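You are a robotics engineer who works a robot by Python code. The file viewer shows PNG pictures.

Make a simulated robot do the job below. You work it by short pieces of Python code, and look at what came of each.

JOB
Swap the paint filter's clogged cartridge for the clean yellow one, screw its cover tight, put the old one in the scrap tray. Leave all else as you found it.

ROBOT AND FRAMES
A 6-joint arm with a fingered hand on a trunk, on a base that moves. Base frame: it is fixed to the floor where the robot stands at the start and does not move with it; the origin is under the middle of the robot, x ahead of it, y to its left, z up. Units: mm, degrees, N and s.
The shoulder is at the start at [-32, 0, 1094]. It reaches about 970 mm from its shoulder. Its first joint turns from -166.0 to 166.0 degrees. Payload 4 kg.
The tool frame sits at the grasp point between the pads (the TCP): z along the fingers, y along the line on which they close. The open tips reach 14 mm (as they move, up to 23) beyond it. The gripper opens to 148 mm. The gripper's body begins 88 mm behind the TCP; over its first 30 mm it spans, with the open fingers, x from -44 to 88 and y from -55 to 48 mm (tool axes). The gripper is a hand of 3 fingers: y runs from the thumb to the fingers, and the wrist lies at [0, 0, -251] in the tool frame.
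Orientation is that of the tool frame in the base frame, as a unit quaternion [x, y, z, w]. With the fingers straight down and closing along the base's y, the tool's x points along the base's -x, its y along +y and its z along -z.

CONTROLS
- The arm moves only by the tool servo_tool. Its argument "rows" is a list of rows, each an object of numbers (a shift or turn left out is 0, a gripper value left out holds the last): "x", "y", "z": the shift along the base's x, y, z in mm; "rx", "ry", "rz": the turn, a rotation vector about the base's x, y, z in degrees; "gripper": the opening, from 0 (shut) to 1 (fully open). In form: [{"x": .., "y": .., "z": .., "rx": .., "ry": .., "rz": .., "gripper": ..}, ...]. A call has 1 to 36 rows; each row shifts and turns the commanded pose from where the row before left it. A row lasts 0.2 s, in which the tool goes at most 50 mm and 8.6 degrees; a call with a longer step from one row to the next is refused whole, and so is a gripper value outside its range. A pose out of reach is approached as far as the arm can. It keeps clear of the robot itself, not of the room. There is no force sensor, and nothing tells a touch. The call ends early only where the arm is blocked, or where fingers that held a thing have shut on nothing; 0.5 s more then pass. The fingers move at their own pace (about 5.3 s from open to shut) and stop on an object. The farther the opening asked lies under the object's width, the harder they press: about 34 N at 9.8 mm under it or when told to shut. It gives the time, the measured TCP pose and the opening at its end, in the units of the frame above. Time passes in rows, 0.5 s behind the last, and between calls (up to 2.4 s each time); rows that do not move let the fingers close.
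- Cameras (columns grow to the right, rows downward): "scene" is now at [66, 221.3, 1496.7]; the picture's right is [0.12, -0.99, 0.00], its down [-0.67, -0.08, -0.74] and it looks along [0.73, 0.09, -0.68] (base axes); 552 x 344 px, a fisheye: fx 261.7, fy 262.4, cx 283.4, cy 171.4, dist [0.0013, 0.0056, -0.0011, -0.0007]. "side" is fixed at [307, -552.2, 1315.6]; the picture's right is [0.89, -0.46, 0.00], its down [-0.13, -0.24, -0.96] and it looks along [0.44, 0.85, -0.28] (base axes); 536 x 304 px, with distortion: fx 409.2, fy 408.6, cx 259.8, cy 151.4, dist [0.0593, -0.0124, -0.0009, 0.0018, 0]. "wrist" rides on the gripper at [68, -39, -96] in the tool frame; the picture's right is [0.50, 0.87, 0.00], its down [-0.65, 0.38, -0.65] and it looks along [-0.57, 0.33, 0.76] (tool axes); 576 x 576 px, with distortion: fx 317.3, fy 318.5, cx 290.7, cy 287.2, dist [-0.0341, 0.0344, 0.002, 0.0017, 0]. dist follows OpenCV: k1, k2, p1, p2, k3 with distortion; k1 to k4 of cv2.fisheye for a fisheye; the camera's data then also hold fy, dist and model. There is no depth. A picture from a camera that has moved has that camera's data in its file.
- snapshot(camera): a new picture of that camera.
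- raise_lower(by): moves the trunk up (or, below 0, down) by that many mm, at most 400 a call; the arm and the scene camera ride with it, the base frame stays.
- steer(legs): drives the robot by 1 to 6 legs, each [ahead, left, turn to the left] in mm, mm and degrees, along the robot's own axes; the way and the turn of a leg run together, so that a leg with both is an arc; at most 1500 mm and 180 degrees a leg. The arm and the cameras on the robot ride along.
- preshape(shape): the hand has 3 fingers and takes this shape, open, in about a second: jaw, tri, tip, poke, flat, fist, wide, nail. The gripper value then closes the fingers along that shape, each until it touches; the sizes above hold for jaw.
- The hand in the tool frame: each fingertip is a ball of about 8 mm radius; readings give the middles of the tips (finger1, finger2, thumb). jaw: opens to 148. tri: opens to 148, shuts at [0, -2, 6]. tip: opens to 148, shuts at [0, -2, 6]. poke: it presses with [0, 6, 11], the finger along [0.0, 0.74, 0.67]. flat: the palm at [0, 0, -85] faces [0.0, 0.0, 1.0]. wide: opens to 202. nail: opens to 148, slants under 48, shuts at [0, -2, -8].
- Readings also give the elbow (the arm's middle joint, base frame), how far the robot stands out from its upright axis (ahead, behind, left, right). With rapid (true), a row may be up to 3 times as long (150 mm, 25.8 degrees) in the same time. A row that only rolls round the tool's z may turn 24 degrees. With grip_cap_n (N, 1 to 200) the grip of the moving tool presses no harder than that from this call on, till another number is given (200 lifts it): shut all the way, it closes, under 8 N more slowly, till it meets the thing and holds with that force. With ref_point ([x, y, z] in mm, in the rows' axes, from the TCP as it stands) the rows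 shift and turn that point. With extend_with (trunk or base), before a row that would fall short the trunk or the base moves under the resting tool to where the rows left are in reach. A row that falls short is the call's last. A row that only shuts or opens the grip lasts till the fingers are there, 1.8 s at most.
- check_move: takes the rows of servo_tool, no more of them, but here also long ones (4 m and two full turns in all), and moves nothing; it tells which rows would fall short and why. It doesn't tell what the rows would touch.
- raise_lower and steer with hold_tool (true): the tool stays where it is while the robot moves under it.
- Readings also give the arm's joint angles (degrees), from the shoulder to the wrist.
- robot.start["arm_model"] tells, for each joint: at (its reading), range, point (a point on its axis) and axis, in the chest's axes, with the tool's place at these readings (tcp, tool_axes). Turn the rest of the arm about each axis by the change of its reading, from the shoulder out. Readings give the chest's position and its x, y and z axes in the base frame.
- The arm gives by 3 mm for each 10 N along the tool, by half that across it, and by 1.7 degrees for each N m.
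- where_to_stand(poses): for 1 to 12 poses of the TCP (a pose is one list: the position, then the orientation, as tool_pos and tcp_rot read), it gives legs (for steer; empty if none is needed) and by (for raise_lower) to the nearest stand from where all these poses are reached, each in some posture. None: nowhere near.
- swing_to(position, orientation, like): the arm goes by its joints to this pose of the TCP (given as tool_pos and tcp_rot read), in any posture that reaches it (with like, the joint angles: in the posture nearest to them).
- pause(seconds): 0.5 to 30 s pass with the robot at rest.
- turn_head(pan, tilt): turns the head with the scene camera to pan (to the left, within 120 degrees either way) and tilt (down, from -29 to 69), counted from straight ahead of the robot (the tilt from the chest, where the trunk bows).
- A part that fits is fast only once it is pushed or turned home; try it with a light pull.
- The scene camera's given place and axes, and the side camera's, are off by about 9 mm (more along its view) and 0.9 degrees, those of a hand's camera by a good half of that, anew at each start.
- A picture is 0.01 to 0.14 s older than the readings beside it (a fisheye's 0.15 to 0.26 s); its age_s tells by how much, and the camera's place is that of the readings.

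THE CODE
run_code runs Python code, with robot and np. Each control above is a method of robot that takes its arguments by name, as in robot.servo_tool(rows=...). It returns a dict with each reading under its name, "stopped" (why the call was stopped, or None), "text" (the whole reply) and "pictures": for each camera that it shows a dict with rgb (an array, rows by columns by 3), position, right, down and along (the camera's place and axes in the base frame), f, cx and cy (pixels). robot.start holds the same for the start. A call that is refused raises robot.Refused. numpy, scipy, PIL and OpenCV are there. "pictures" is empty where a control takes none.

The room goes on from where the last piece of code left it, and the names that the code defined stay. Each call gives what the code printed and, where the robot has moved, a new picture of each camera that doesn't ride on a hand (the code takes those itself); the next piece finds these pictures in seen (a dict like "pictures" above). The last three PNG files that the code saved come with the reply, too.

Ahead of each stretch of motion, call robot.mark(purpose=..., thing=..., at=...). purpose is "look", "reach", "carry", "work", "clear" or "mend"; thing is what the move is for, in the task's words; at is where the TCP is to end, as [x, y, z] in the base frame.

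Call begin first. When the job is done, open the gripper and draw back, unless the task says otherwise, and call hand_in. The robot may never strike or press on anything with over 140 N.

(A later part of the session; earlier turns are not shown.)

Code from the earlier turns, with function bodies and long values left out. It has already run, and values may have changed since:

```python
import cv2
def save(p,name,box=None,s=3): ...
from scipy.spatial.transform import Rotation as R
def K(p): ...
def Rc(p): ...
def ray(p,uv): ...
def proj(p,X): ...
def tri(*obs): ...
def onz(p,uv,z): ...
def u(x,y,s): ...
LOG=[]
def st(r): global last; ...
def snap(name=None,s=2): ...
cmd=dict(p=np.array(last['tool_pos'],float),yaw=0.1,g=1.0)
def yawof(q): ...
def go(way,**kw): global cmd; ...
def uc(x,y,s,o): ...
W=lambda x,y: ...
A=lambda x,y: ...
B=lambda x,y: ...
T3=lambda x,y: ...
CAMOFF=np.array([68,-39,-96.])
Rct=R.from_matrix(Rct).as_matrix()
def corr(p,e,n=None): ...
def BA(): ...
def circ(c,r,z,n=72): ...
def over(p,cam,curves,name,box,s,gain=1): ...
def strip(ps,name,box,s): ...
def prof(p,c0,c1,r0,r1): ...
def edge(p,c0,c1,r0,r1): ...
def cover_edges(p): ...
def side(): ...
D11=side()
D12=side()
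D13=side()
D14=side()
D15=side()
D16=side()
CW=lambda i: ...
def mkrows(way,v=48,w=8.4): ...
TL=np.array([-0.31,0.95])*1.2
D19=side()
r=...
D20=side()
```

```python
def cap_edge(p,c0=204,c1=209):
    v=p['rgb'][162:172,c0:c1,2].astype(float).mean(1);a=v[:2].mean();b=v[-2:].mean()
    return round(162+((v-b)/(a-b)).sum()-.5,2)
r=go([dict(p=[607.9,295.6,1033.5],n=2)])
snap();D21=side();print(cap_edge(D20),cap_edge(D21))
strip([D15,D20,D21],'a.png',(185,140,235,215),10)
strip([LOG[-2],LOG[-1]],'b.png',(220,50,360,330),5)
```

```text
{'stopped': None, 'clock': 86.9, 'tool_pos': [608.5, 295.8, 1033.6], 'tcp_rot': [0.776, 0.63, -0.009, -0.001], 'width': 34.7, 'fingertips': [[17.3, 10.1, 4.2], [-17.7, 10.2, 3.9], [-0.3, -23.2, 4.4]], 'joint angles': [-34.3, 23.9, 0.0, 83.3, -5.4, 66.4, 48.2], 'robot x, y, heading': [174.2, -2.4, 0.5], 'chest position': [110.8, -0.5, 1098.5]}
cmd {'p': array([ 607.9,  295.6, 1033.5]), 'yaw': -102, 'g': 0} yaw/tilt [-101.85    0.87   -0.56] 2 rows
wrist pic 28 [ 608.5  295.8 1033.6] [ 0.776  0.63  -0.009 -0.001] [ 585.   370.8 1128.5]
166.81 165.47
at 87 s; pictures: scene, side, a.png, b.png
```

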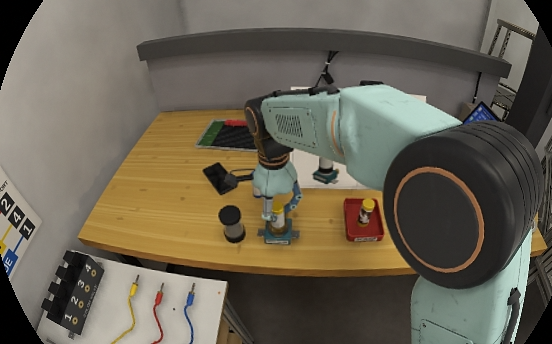

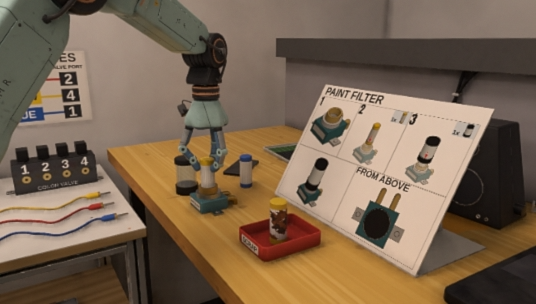

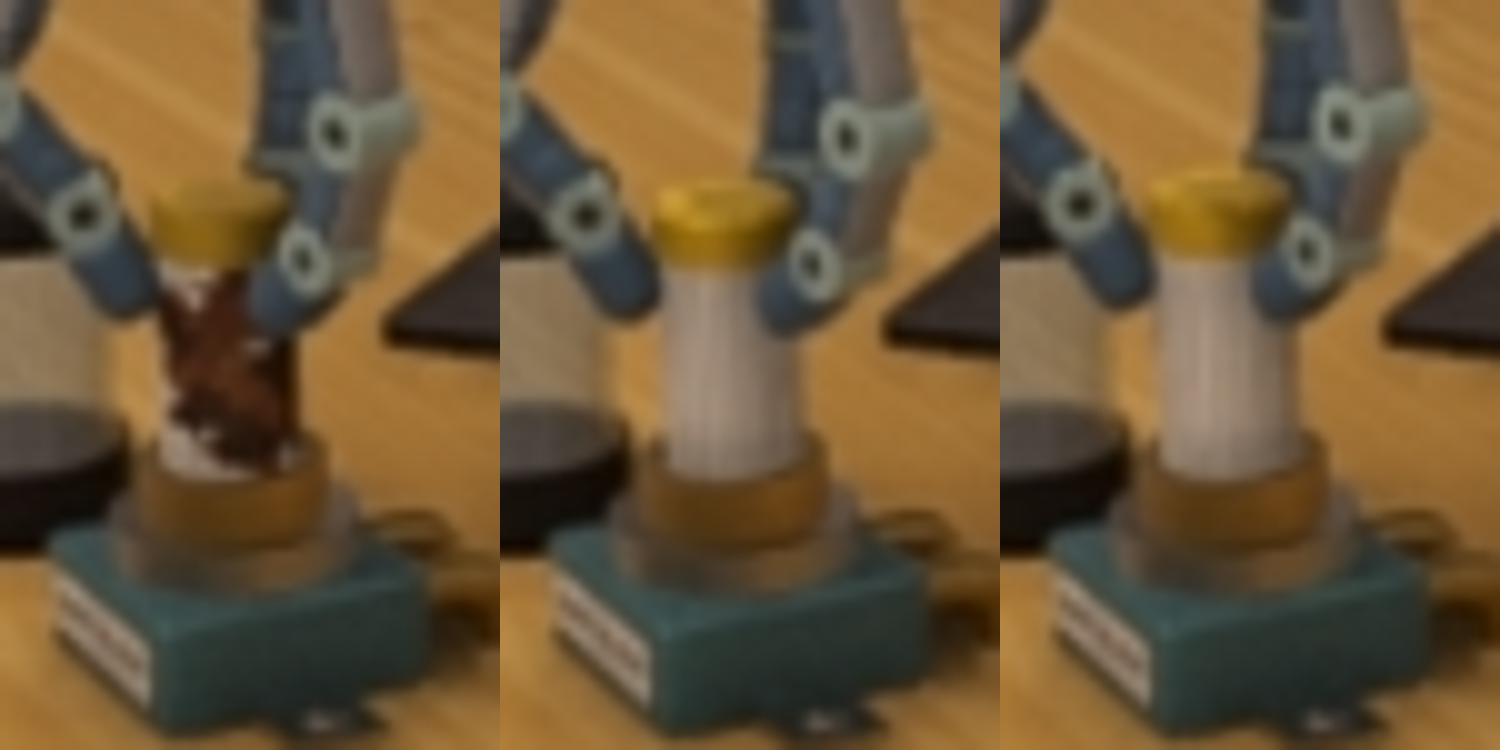

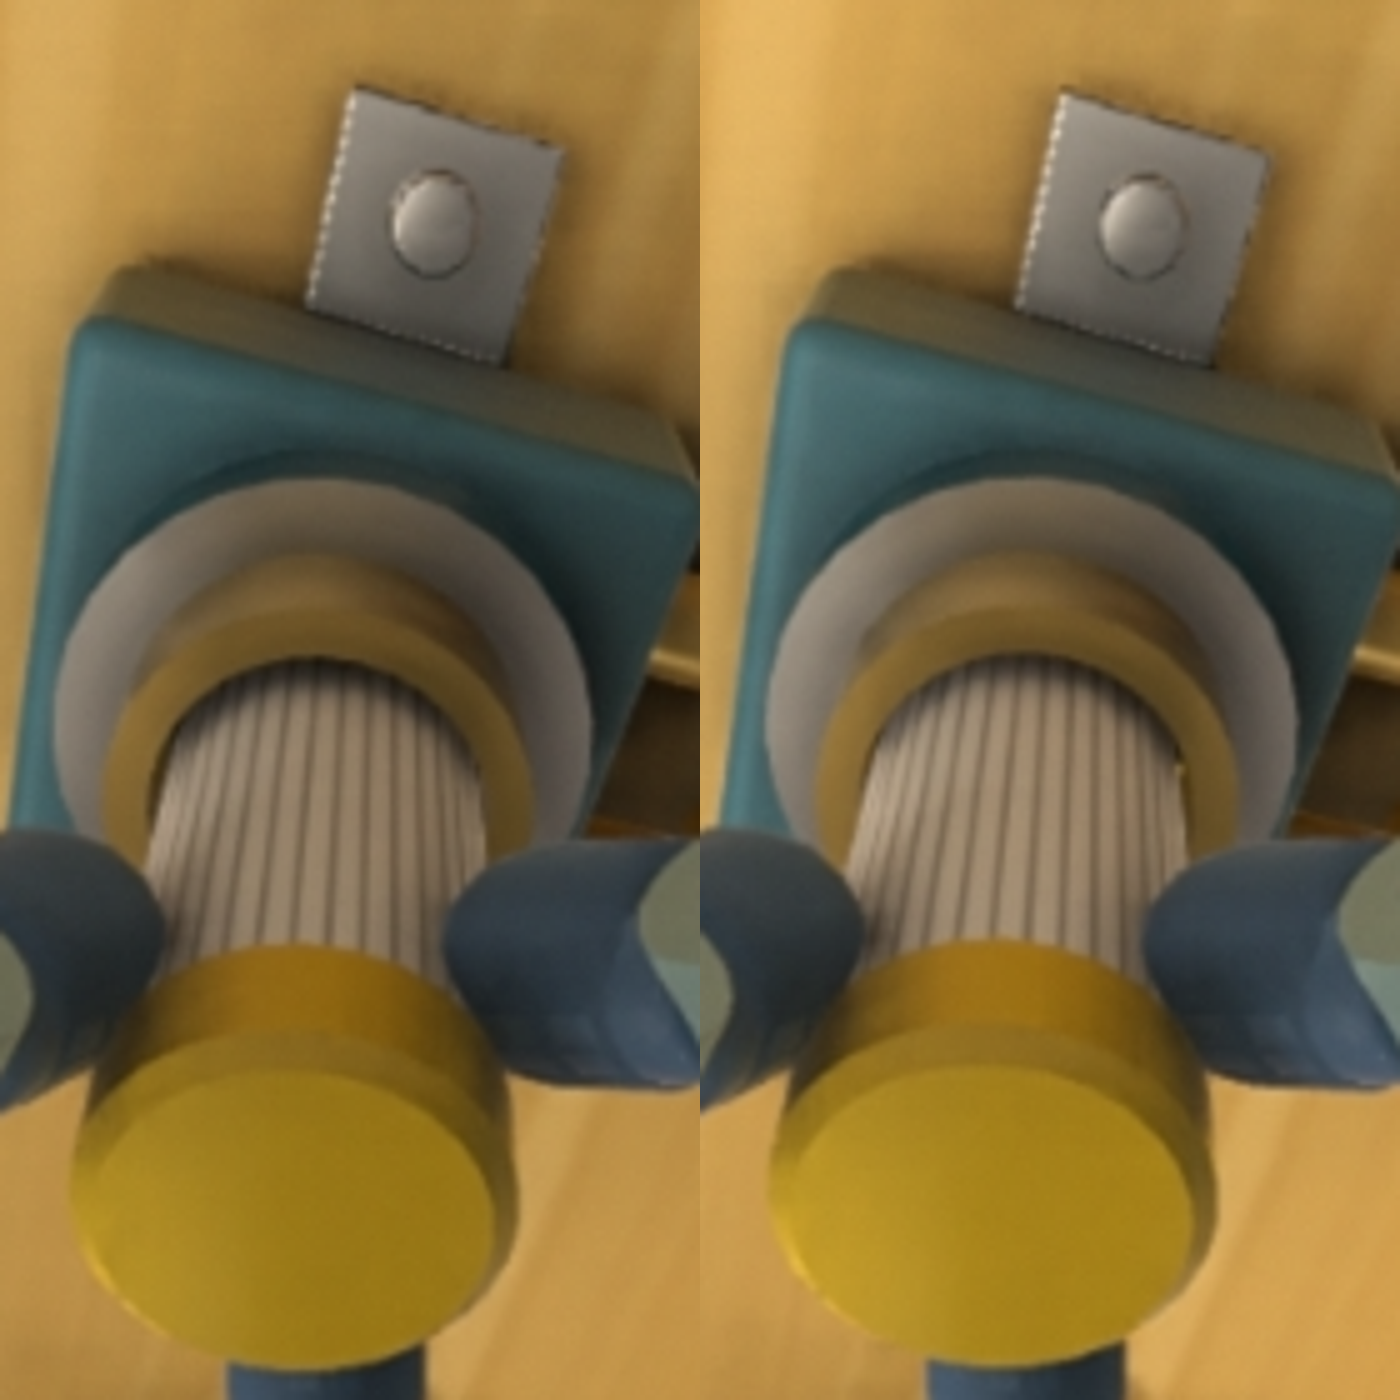

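```python
strip([D13,D14,D15,D20,D21],'a.png',(196,154,220,190),14)
def shift(a,b,box):
    A_=cv2.cvtColor(a['rgb'],cv2.COLOR_RGB2GRAY).astype(np.float32);B_=cv2.cvtColor(b['rgb'],cv2.COLOR_RGB2GRAY).astype(np.float32)
    x0,y0,x1,y1=box;M=np.array([[1,0,x0],[0,1,y0]],np.float32)
    cc,M=cv2.findTransformECC(A_[y0:y1,x0:x1],B_,M,cv2.MOTION_TRANSLATION,(3,100,1e-5),None,1)
    return (M[:,2]-[x0,y0]).round(2),round(cc,3)
print(shift(D13,D14,(203,174,213,186)),shift(D14,D15,(203,174,213,186)))
for p in (D13,D14,D15,D20,D21): print(p['rgb'][162:172,203:205,2].mean(1).round(0))
```

```text
(array([ 0.05, -0.04]), 0.997) (array([-0.  , -0.47]), 0.978)
[ 40.  22.  24.  32.  58. 102. 100. 102.  94.  40.]
[ 36.  23.  23.  32.  56. 100.  99. 101.  92.  40.]
[24. 20. 23. 32. 61. 97. 88. 92. 68. 27.]
[ 32.  12.  16.  25.  50.  88. 106. 112. 114. 115.]
[ 18.  20.  28.  56. 102. 114. 116. 116. 117. 118.]
at 87 s; pictures: a.png
```

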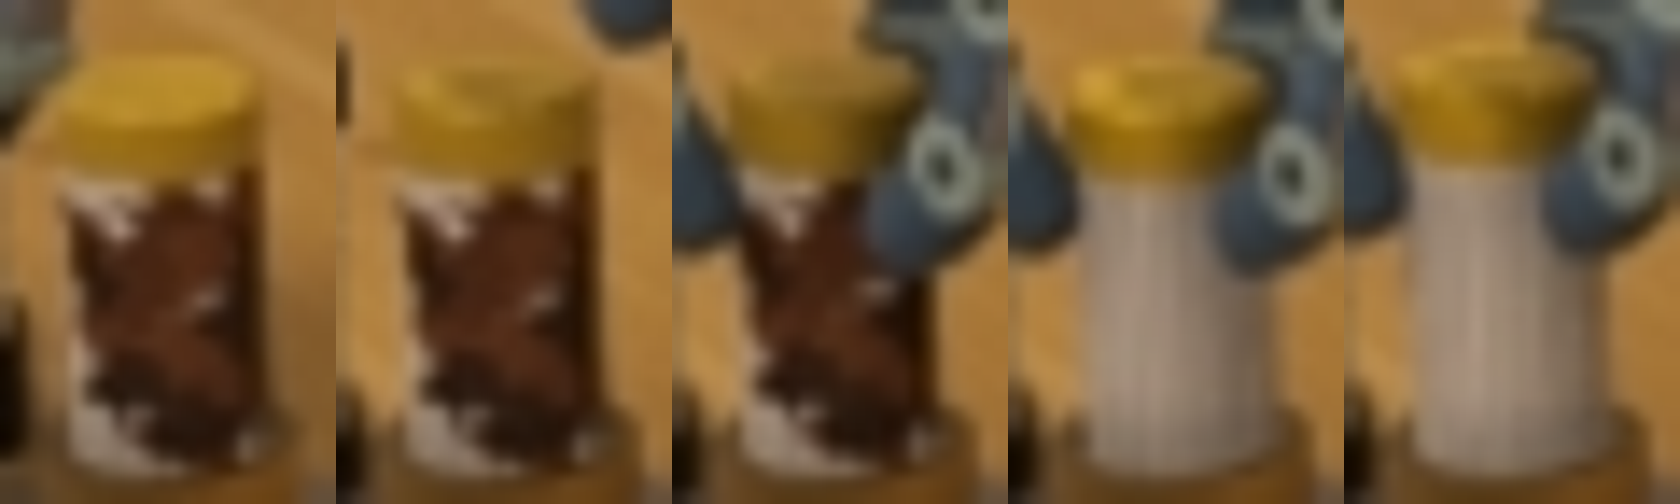

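```python
robot.mark(purpose='work',thing="clean yellow cartridge",at=[608,296,1030])
r=go([dict(p=[607.7,295.5,1023.5],n=3),dict(n=1),dict(p=[608,295.7,1029.5],n=1),dict(g=.42)])
D22=side();print(cap_edge(D22));snap()
robot.mark(purpose='reach',thing="paint filter's cover",at=[590,412,1003])
r=go([dict(p=[608,295.7,1066],n=2,g=.48),dict(p=[604,320,1082],n=3,yaw=-78,g=.55),dict(p=[593,395,1072],n=7,yaw=-21,tilt=-TL),dict(p=[590.2,412,1046],n=3,yaw=3)])
snap('w.png');D23=side();print(cap_edge(D23))
i=len(LOG)-1
over(LOG[i],CW(i),[circ([590.5,412.2],27.5,1017),circ([590.5,412.2],28,929)],'a.png',(190,110,380,310),5,1.5)
strip([D14,D22,D23],'b.png',(165,140,235,215),8)
```

```text
{'stopped': None, 'clock': 88.9, 'tool_pos': [608.8, 296.1, 1029.4], 'tcp_rot': [0.776, 0.63, -0.009, -0.001], 'width': 62.8, 'fingertips': [[32.5, 18.9, 5.8], [-33.9, 20.7, 5.9], [-0.1, -38.7, 6.3]], 'joint angles': [-34.3, 24.1, 0.0, 83.6, -5.4, 65.9, 48.2], 'robot x, y, heading': [174.2, -2.4, 0.5], 'chest position': [110.7, -0.5, 1098.6]}
cmd {'p': array([ 608. ,  295.7, 1029.5]), 'yaw': -102, 'g': 0.42} yaw/tilt [-101.85    0.87   -0.56] 6 rows
166.74
wrist pic 29 [ 608.8  296.1 1029.4] [ 0.776  0.63  -0.009 -0.001] [ 585.3  371.9 1125.1]
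{'stopped': None, 'clock': 92.3, 'tool_pos': [592.1, 412.2, 1046.2], 'tcp_rot': [-0.028, 1.0, 0.001, 0.008], 'width': 80.6, 'fingertips': [[42.3, 23.7, 4.8], [-41.9, 24.0, 5.1], [-0.5, -49.3, 5.7]], 'joint angles': [-45.2, 32.5, 0.0, 68.0, -7.3, 72.5, -46.2], 'robot x, y, heading': [174.2, -2.4, 0.5], 'chest position': [110.8, -0.3, 1098.6]}
cmd {'p': array([ 590.2,  412. , 1046. ]), 'yaw': 3, 'g': 0.55} yaw/tilt [ 3.21 -0.91  0.14] 15 rows
wrist pic 30 [ 592.1  412.2 1046.2] [-0.028  1.     0.001  0.008] [ 522.5  370.1 1139.9]
166.79
at 92 s; pictures: scene, side, w.png, a.png, b.png
```

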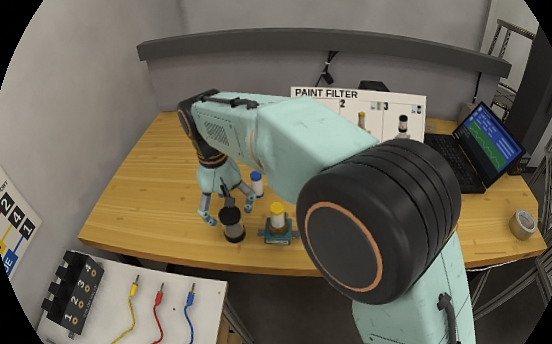

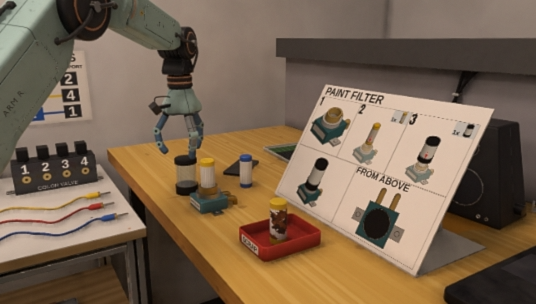

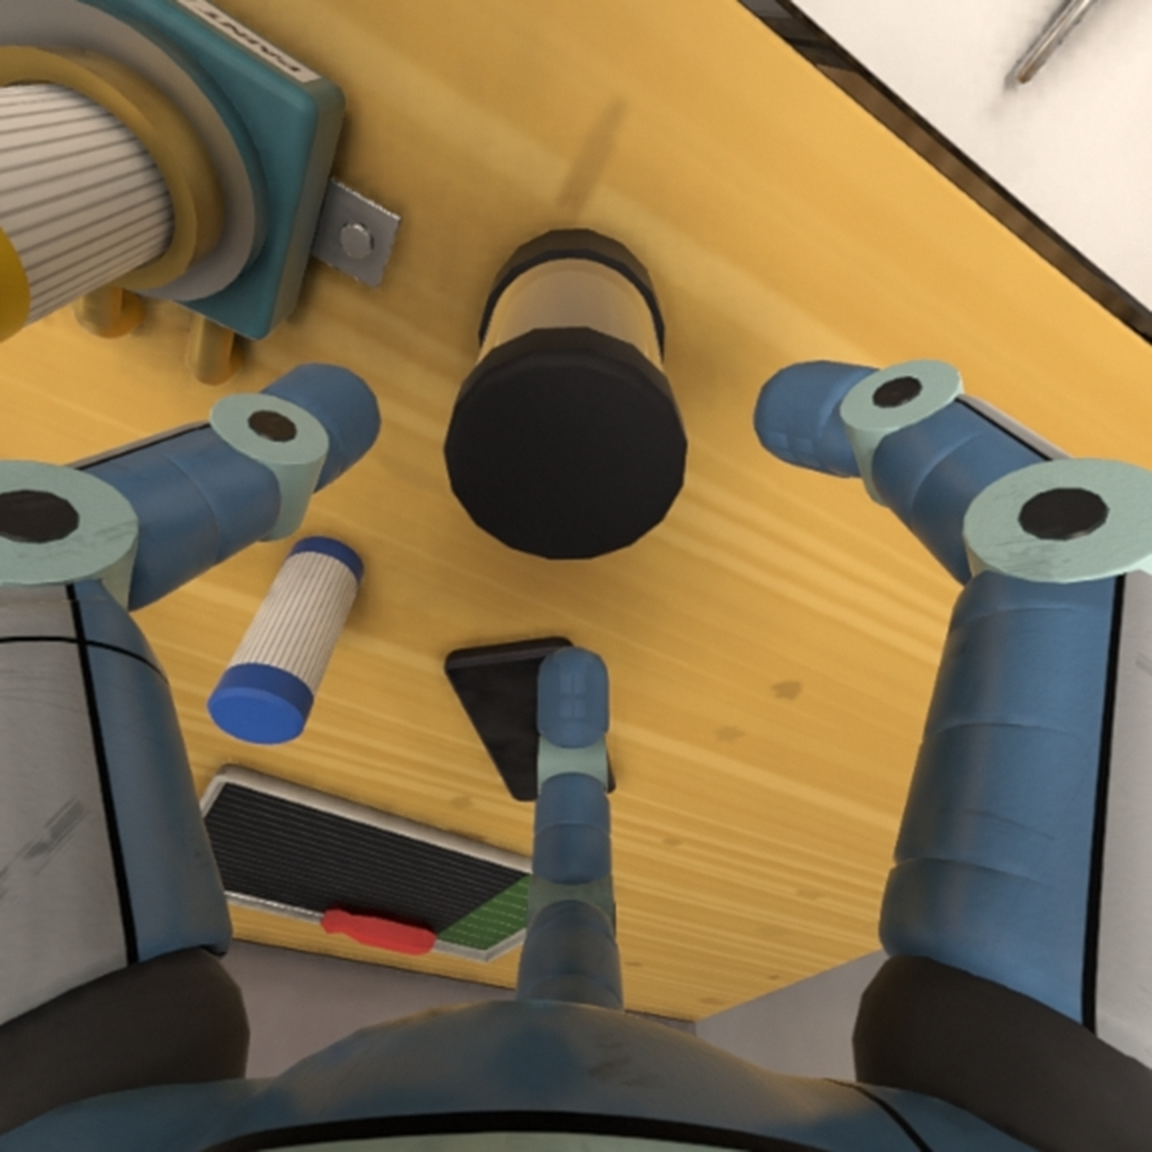

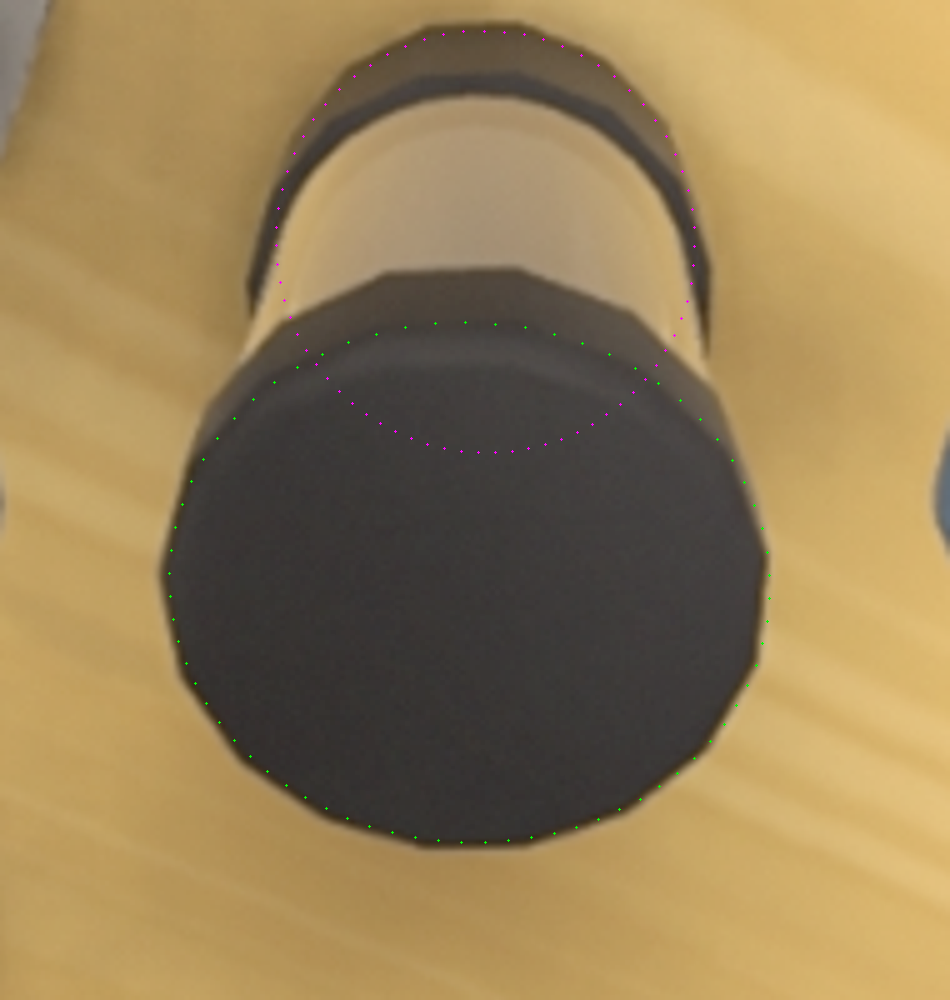

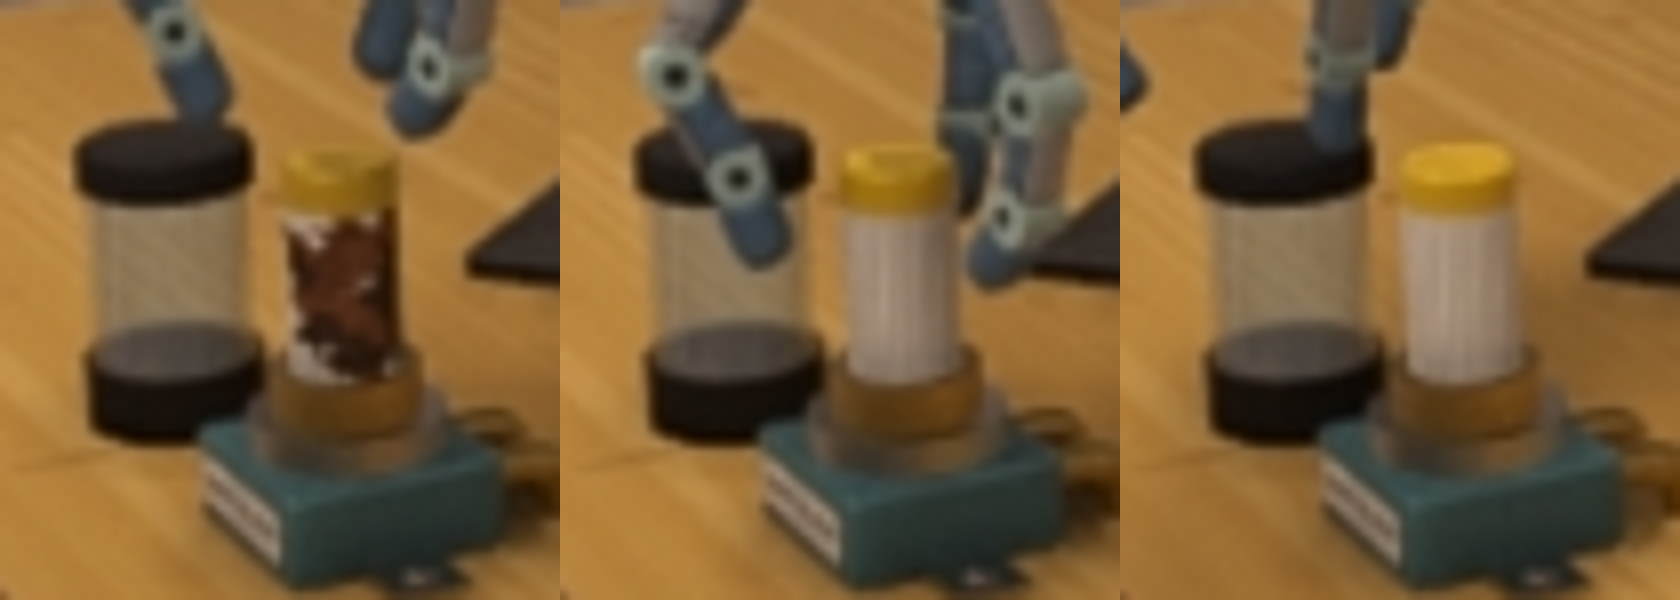

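```python
def toolpose(p):
    Rt=Rc(p).T@Rct
    z=(Rt[:,2]+R.from_quat(p['tq']).apply([0,0,1]))/2
    return ((p['position']-Rt@CAMOFF+p['tp'])/2).round(1),np.degrees(np.cross(z,[0,0,-1]))[:2].round(2)
pp,tl=toolpose(LOG[-1]);print(pp,tl)
r=go([dict(p=[589.9,412,1003],n=3,g=.46,tilt=tl),dict(g=0)],grip_cap_n=40)
p=snap('w.png');print(toolpose(p))
strip([LOG[4],p],'a.png',(190,120,380,370),4)
```

```text
[ 591.   412.7 1045.7] [-0.18  0.92]
{'stopped': None, 'clock': 95.0, 'tool_pos': [590.7, 413.1, 1002.5], 'tcp_rot': [-0.026, 1.0, 0.001, 0.002], 'width': 46.8, 'fingertips': [[26.3, 16.1, 4.9], [-26.1, 15.8, 4.9], [0.6, -27.6, 5.4]], 'joint angles': [-44.5, 34.7, 0.0, 71.3, -6.9, 67.5, -46.2], 'robot x, y, heading': [174.2, -2.4, 0.5], 'chest position': [110.8, -0.5, 1098.6]}
cmd {'p': array([ 589.9,  412. , 1003. ]), 'yaw': 3, 'g': 0} yaw/tilt [ 2.98 -0.23  0.12] 4 rows
wrist pic 31 [ 590.7  413.1 1002.5] [-0.026  1.     0.001  0.002] [ 524.4  370.4 1098.2]
(array([ 590.6,  413.2, 1002.5]), array([-0.13,  0.2 ]))
at 95 s; pictures: scene, side, w.png, a.png
```

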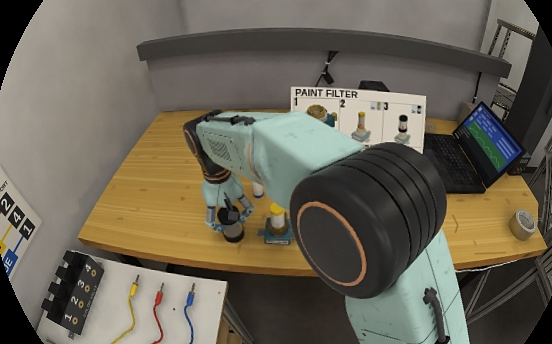

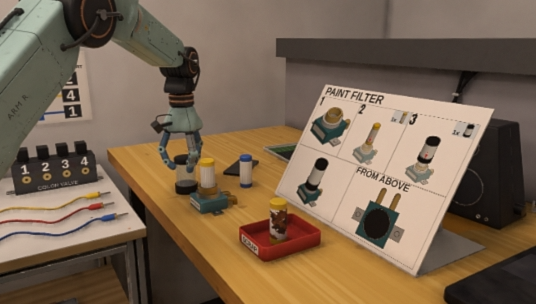

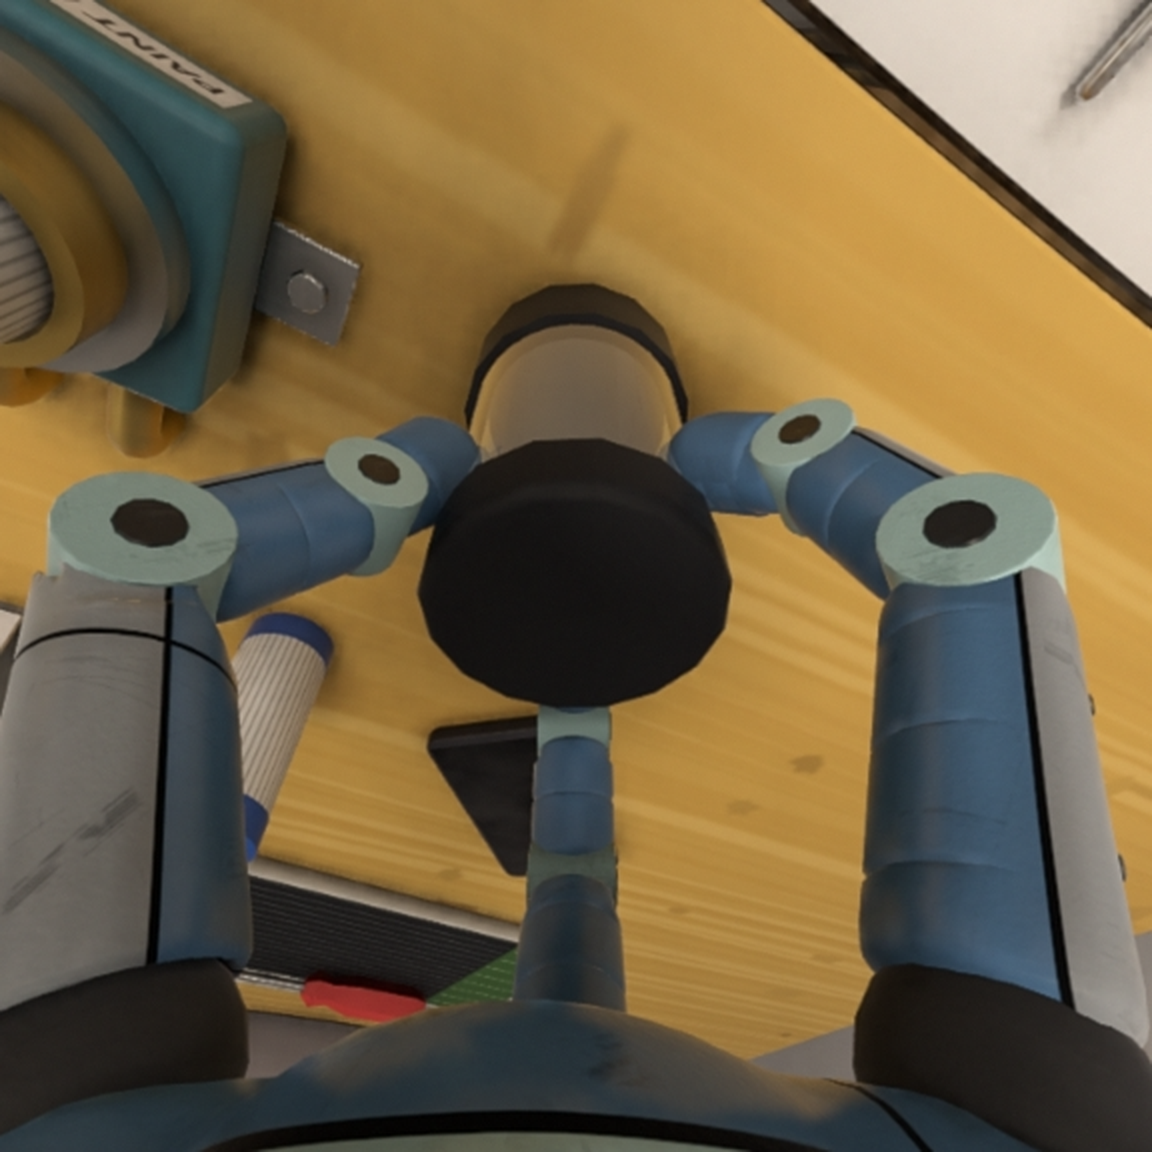

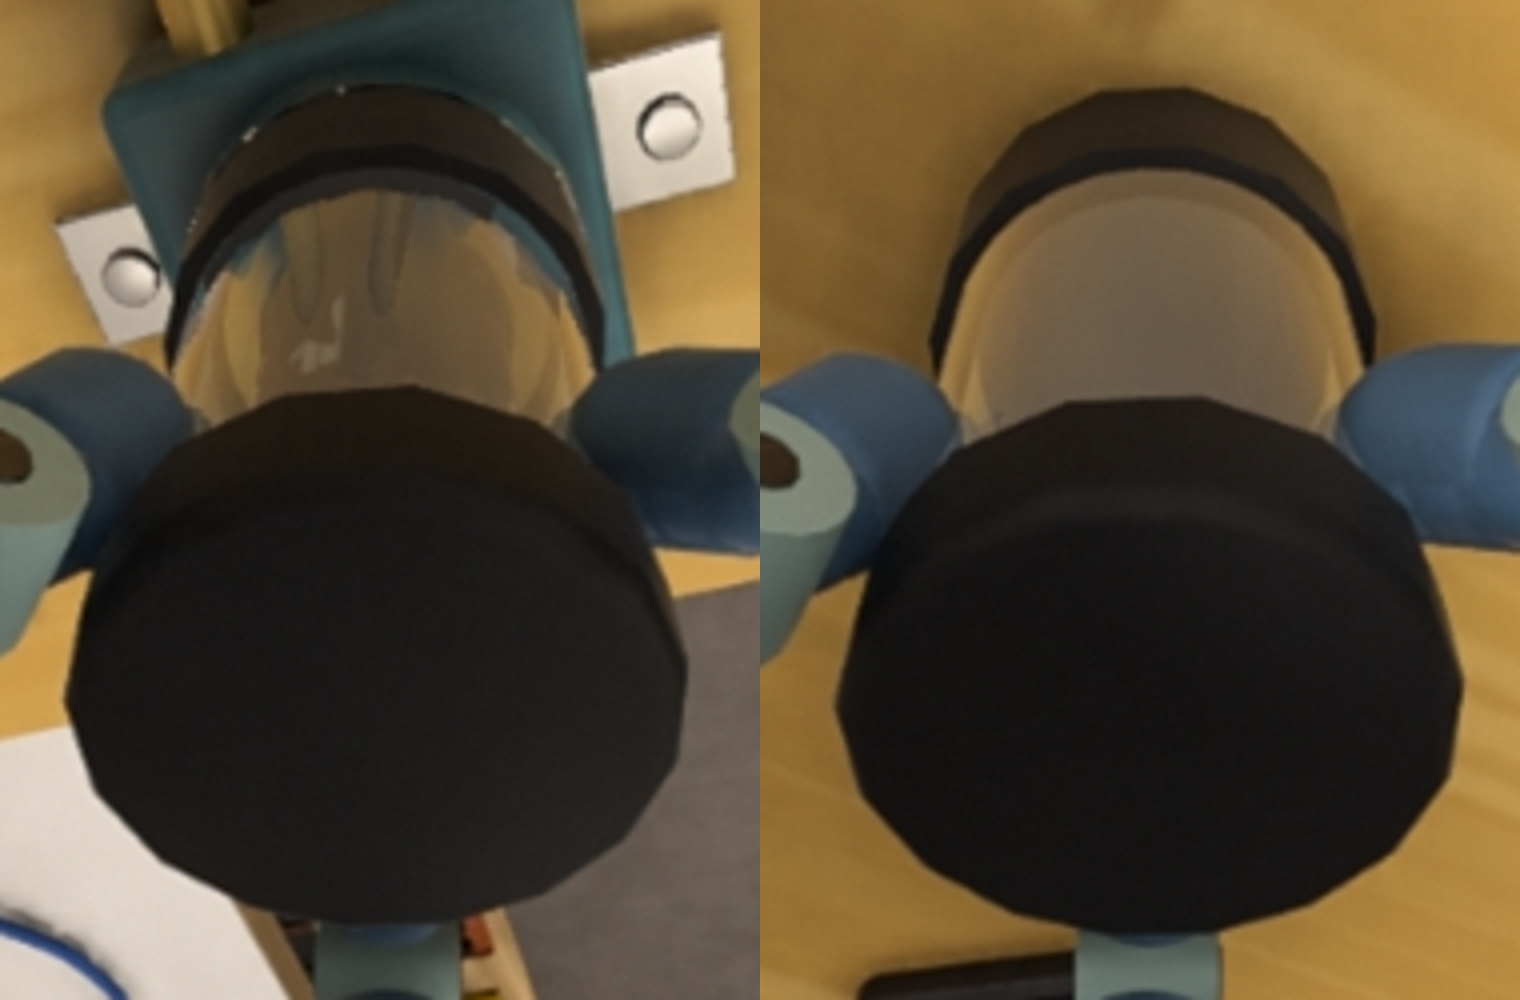

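```python
robot.mark(purpose='carry',thing="paint filter's cover",at=[607,296,1048])
r=go([dict(p=[589.9,412,1020],n=1),dict(p=[591,405,1100],n=4,yaw=35),dict(p=[595,375,1135],n=3,yaw=59),dict(p=[604,315,1142],n=4,yaw=91),dict(p=[606.5,295.3,1130],n=3,yaw=114)])
p=snap();pp,tl=toolpose(p);print(pp,tl)
if np.linalg.norm(pp[:2]-[607,296])<2.5:
    r=go([dict(p=[606.5,295.3,1066],n=4)])
p=snap('w.png');print(toolpose(p));D24=side()
strip([LOG[13],LOG[-2],p],'a.png',(200,70,380,370),3)
strip([D12,D24],'b.png',(175,125,245,215),10)
```

```text
{'stopped': None, 'clock': 98.4, 'tool_pos': [606.2, 295.6, 1129.9], 'tcp_rot': [0.839, -0.543, 0.0, 0.0], 'width': 46.8, 'fingertips': [[26.3, 16.1, 4.9], [-26.1, 15.8, 4.9], [0.6, -27.6, 5.4]], 'joint angles': [-35.3, 19.7, 0.0, 73.9, -5.3, 79.1, -168.0], 'robot x, y, heading': [174.2, -2.4, 0.5], 'chest position': [110.8, -0.6, 1098.6]}
cmd {'p': array([ 606.5,  295.3, 1130. ]), 'yaw': 114, 'g': 0} yaw/tilt [114.18   0.    -0.  ] 15 rows
wrist pic 32 [ 606.2  295.6 1129.9] [ 0.839 -0.543  0.     0.   ] [ 668.9  248.  1226.1]
[ 605.8  294.8 1130. ] [-0.   -0.01]
{'stopped': None, 'clock': 99.6, 'tool_pos': [606.9, 293.5, 1065.6], 'tcp_rot': [0.839, -0.543, 0.0, 0.0], 'width': 46.6, 'fingertips': [[25.1, 16.3, 5.3], [-26.1, 15.8, 4.9], [0.6, -27.6, 5.4]], 'joint angles': [-34.6, 21.4, 0.0, 81.8, -5.5, 69.5, -167.8], 'robot x, y, heading': [174.2, -2.4, 0.5], 'chest position': [110.7, -0.5, 1098.6]}
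cmd {'p': array([ 606.5,  295.3, 1066. ]), 'yaw': 114, 'g': 0} yaw/tilt [114.18   0.    -0.  ] 4 rows
wrist pic 33 [ 606.9  293.5 1065.6] [ 0.839 -0.543  0.     0.   ] [ 669.   248.2 1160.9]
(array([ 606.2,  293.9, 1065.3]), array([ 0.01, -0.03]))
at 100 s; pictures: scene, side, w.png, a.png, b.png
```

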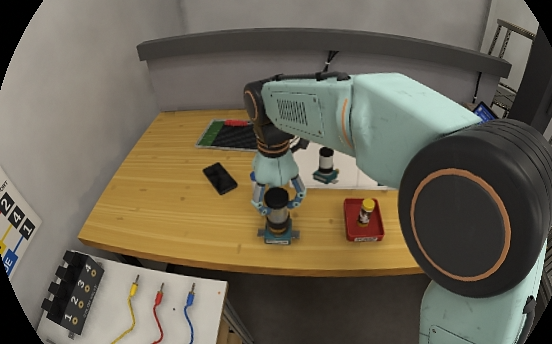

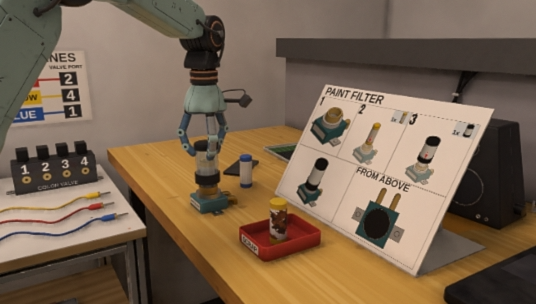

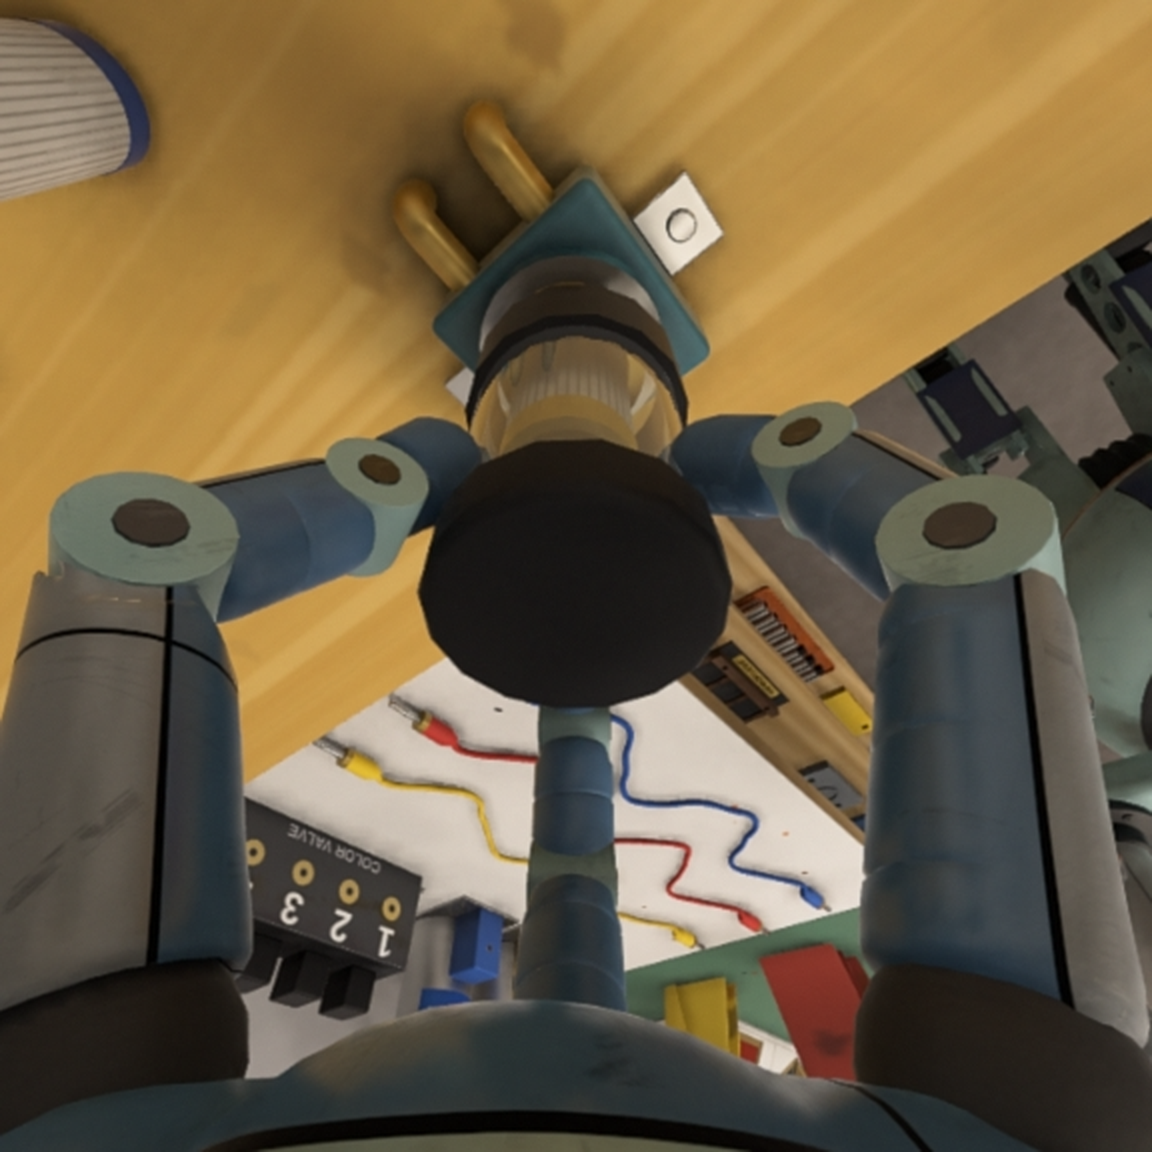

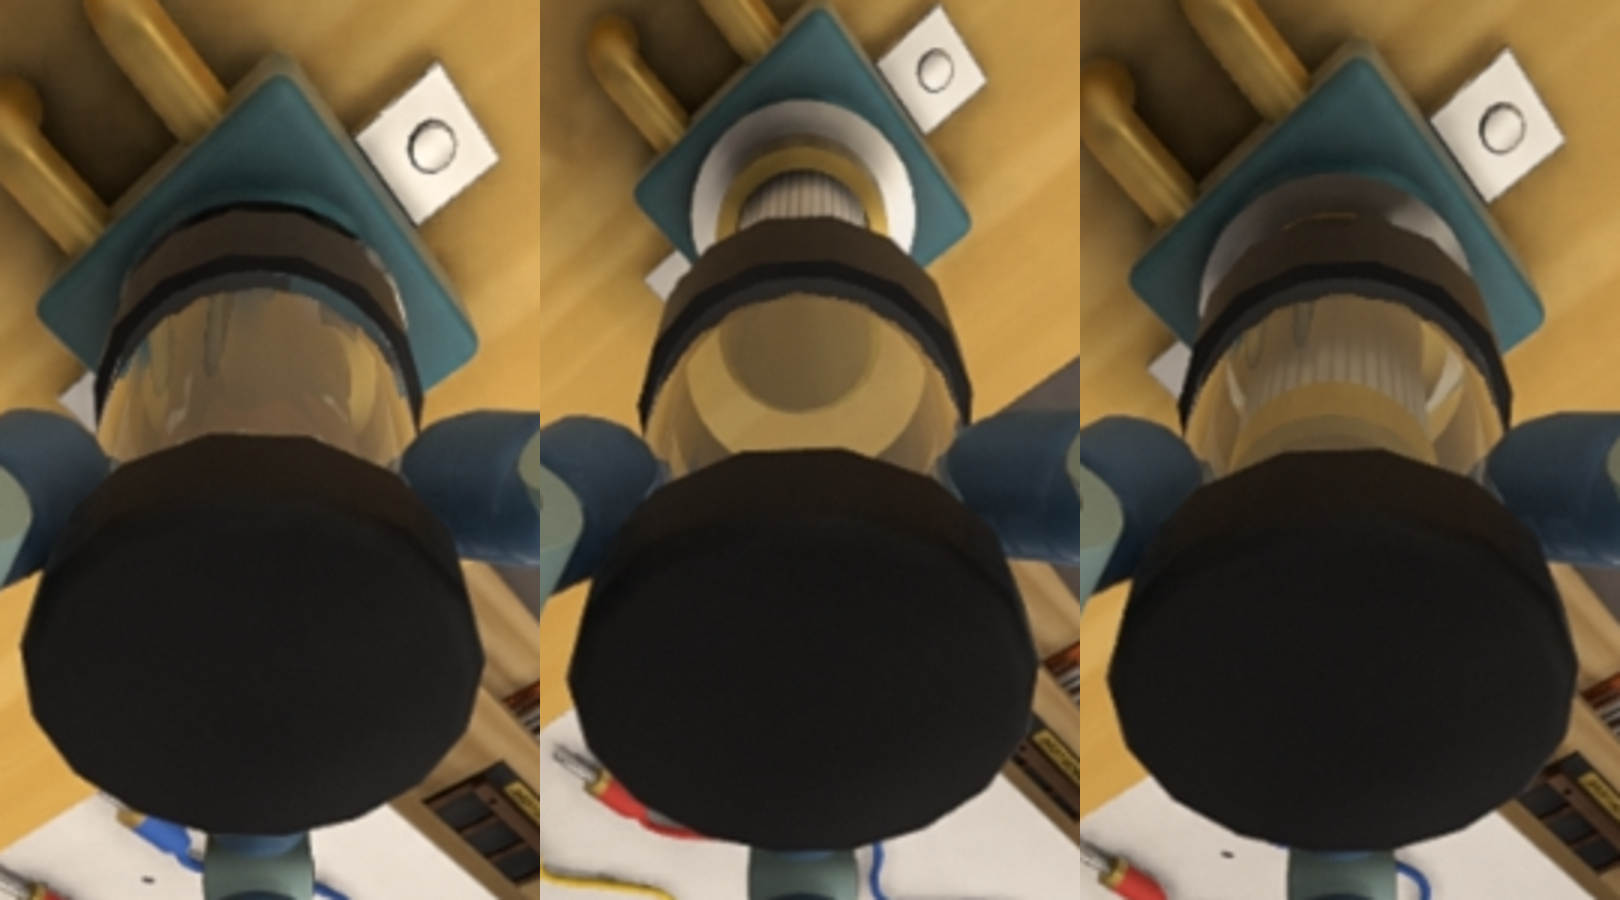

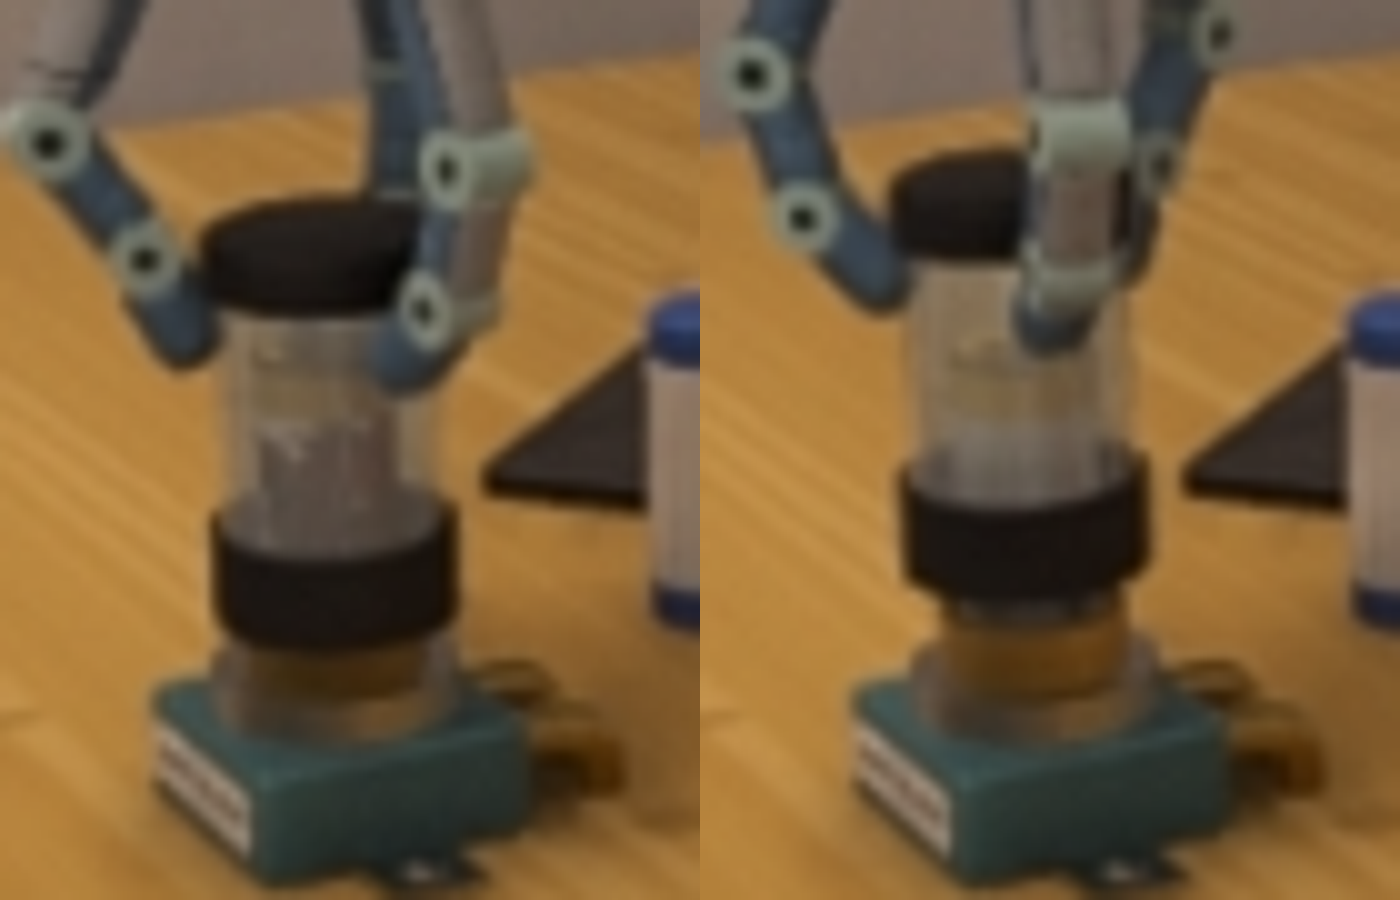

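```python
r=go([dict(p=[608.1,296.3,1061],n=1),dict(p=[608.1,296.3,1051],n=2),dict(p=[608.1,296.3,1045.5],n=2)])
p=snap('w.png');print(toolpose(p));D25=side();print(cover_edges(D25))
strip([D11,D25],'b.png',(175,125,245,215),10)
```

```text
{'stopped': None, 'clock': 100.8, 'tool_pos': [608.5, 295.7, 1047.1], 'tcp_rot': [0.839, -0.544, 0.0, -0.001], 'width': 46.7, 'fingertips': [[25.9, 15.7, 5.2], [-26.1, 15.8, 4.9], [0.6, -27.6, 5.4]], 'joint angles': [-34.5, 22.5, 0.0, 83.1, -5.5, 66.9, -167.7], 'robot x, y, heading': [174.2, -2.4, 0.5], 'chest position': [110.7, -0.8, 1098.6]}
cmd {'p': array([ 608.1,  296.3, 1045.5]), 'yaw': 114, 'g': 0} yaw/tilt [114.08  -0.06   0.1 ] 5 rows
wrist pic 34 [ 608.5  295.7 1047.1] [ 0.839 -0.544  0.    -0.001] [ 671.2  249.8 1143.2]
(array([ 608.2,  295.8, 1047.2]), array([-0.02,  0.01]))
[np.float64(147.79), np.float64(159.88), np.float64(182.59), np.float64(193.74)]
at 101 s; pictures: scene, side, w.png, b.png
```

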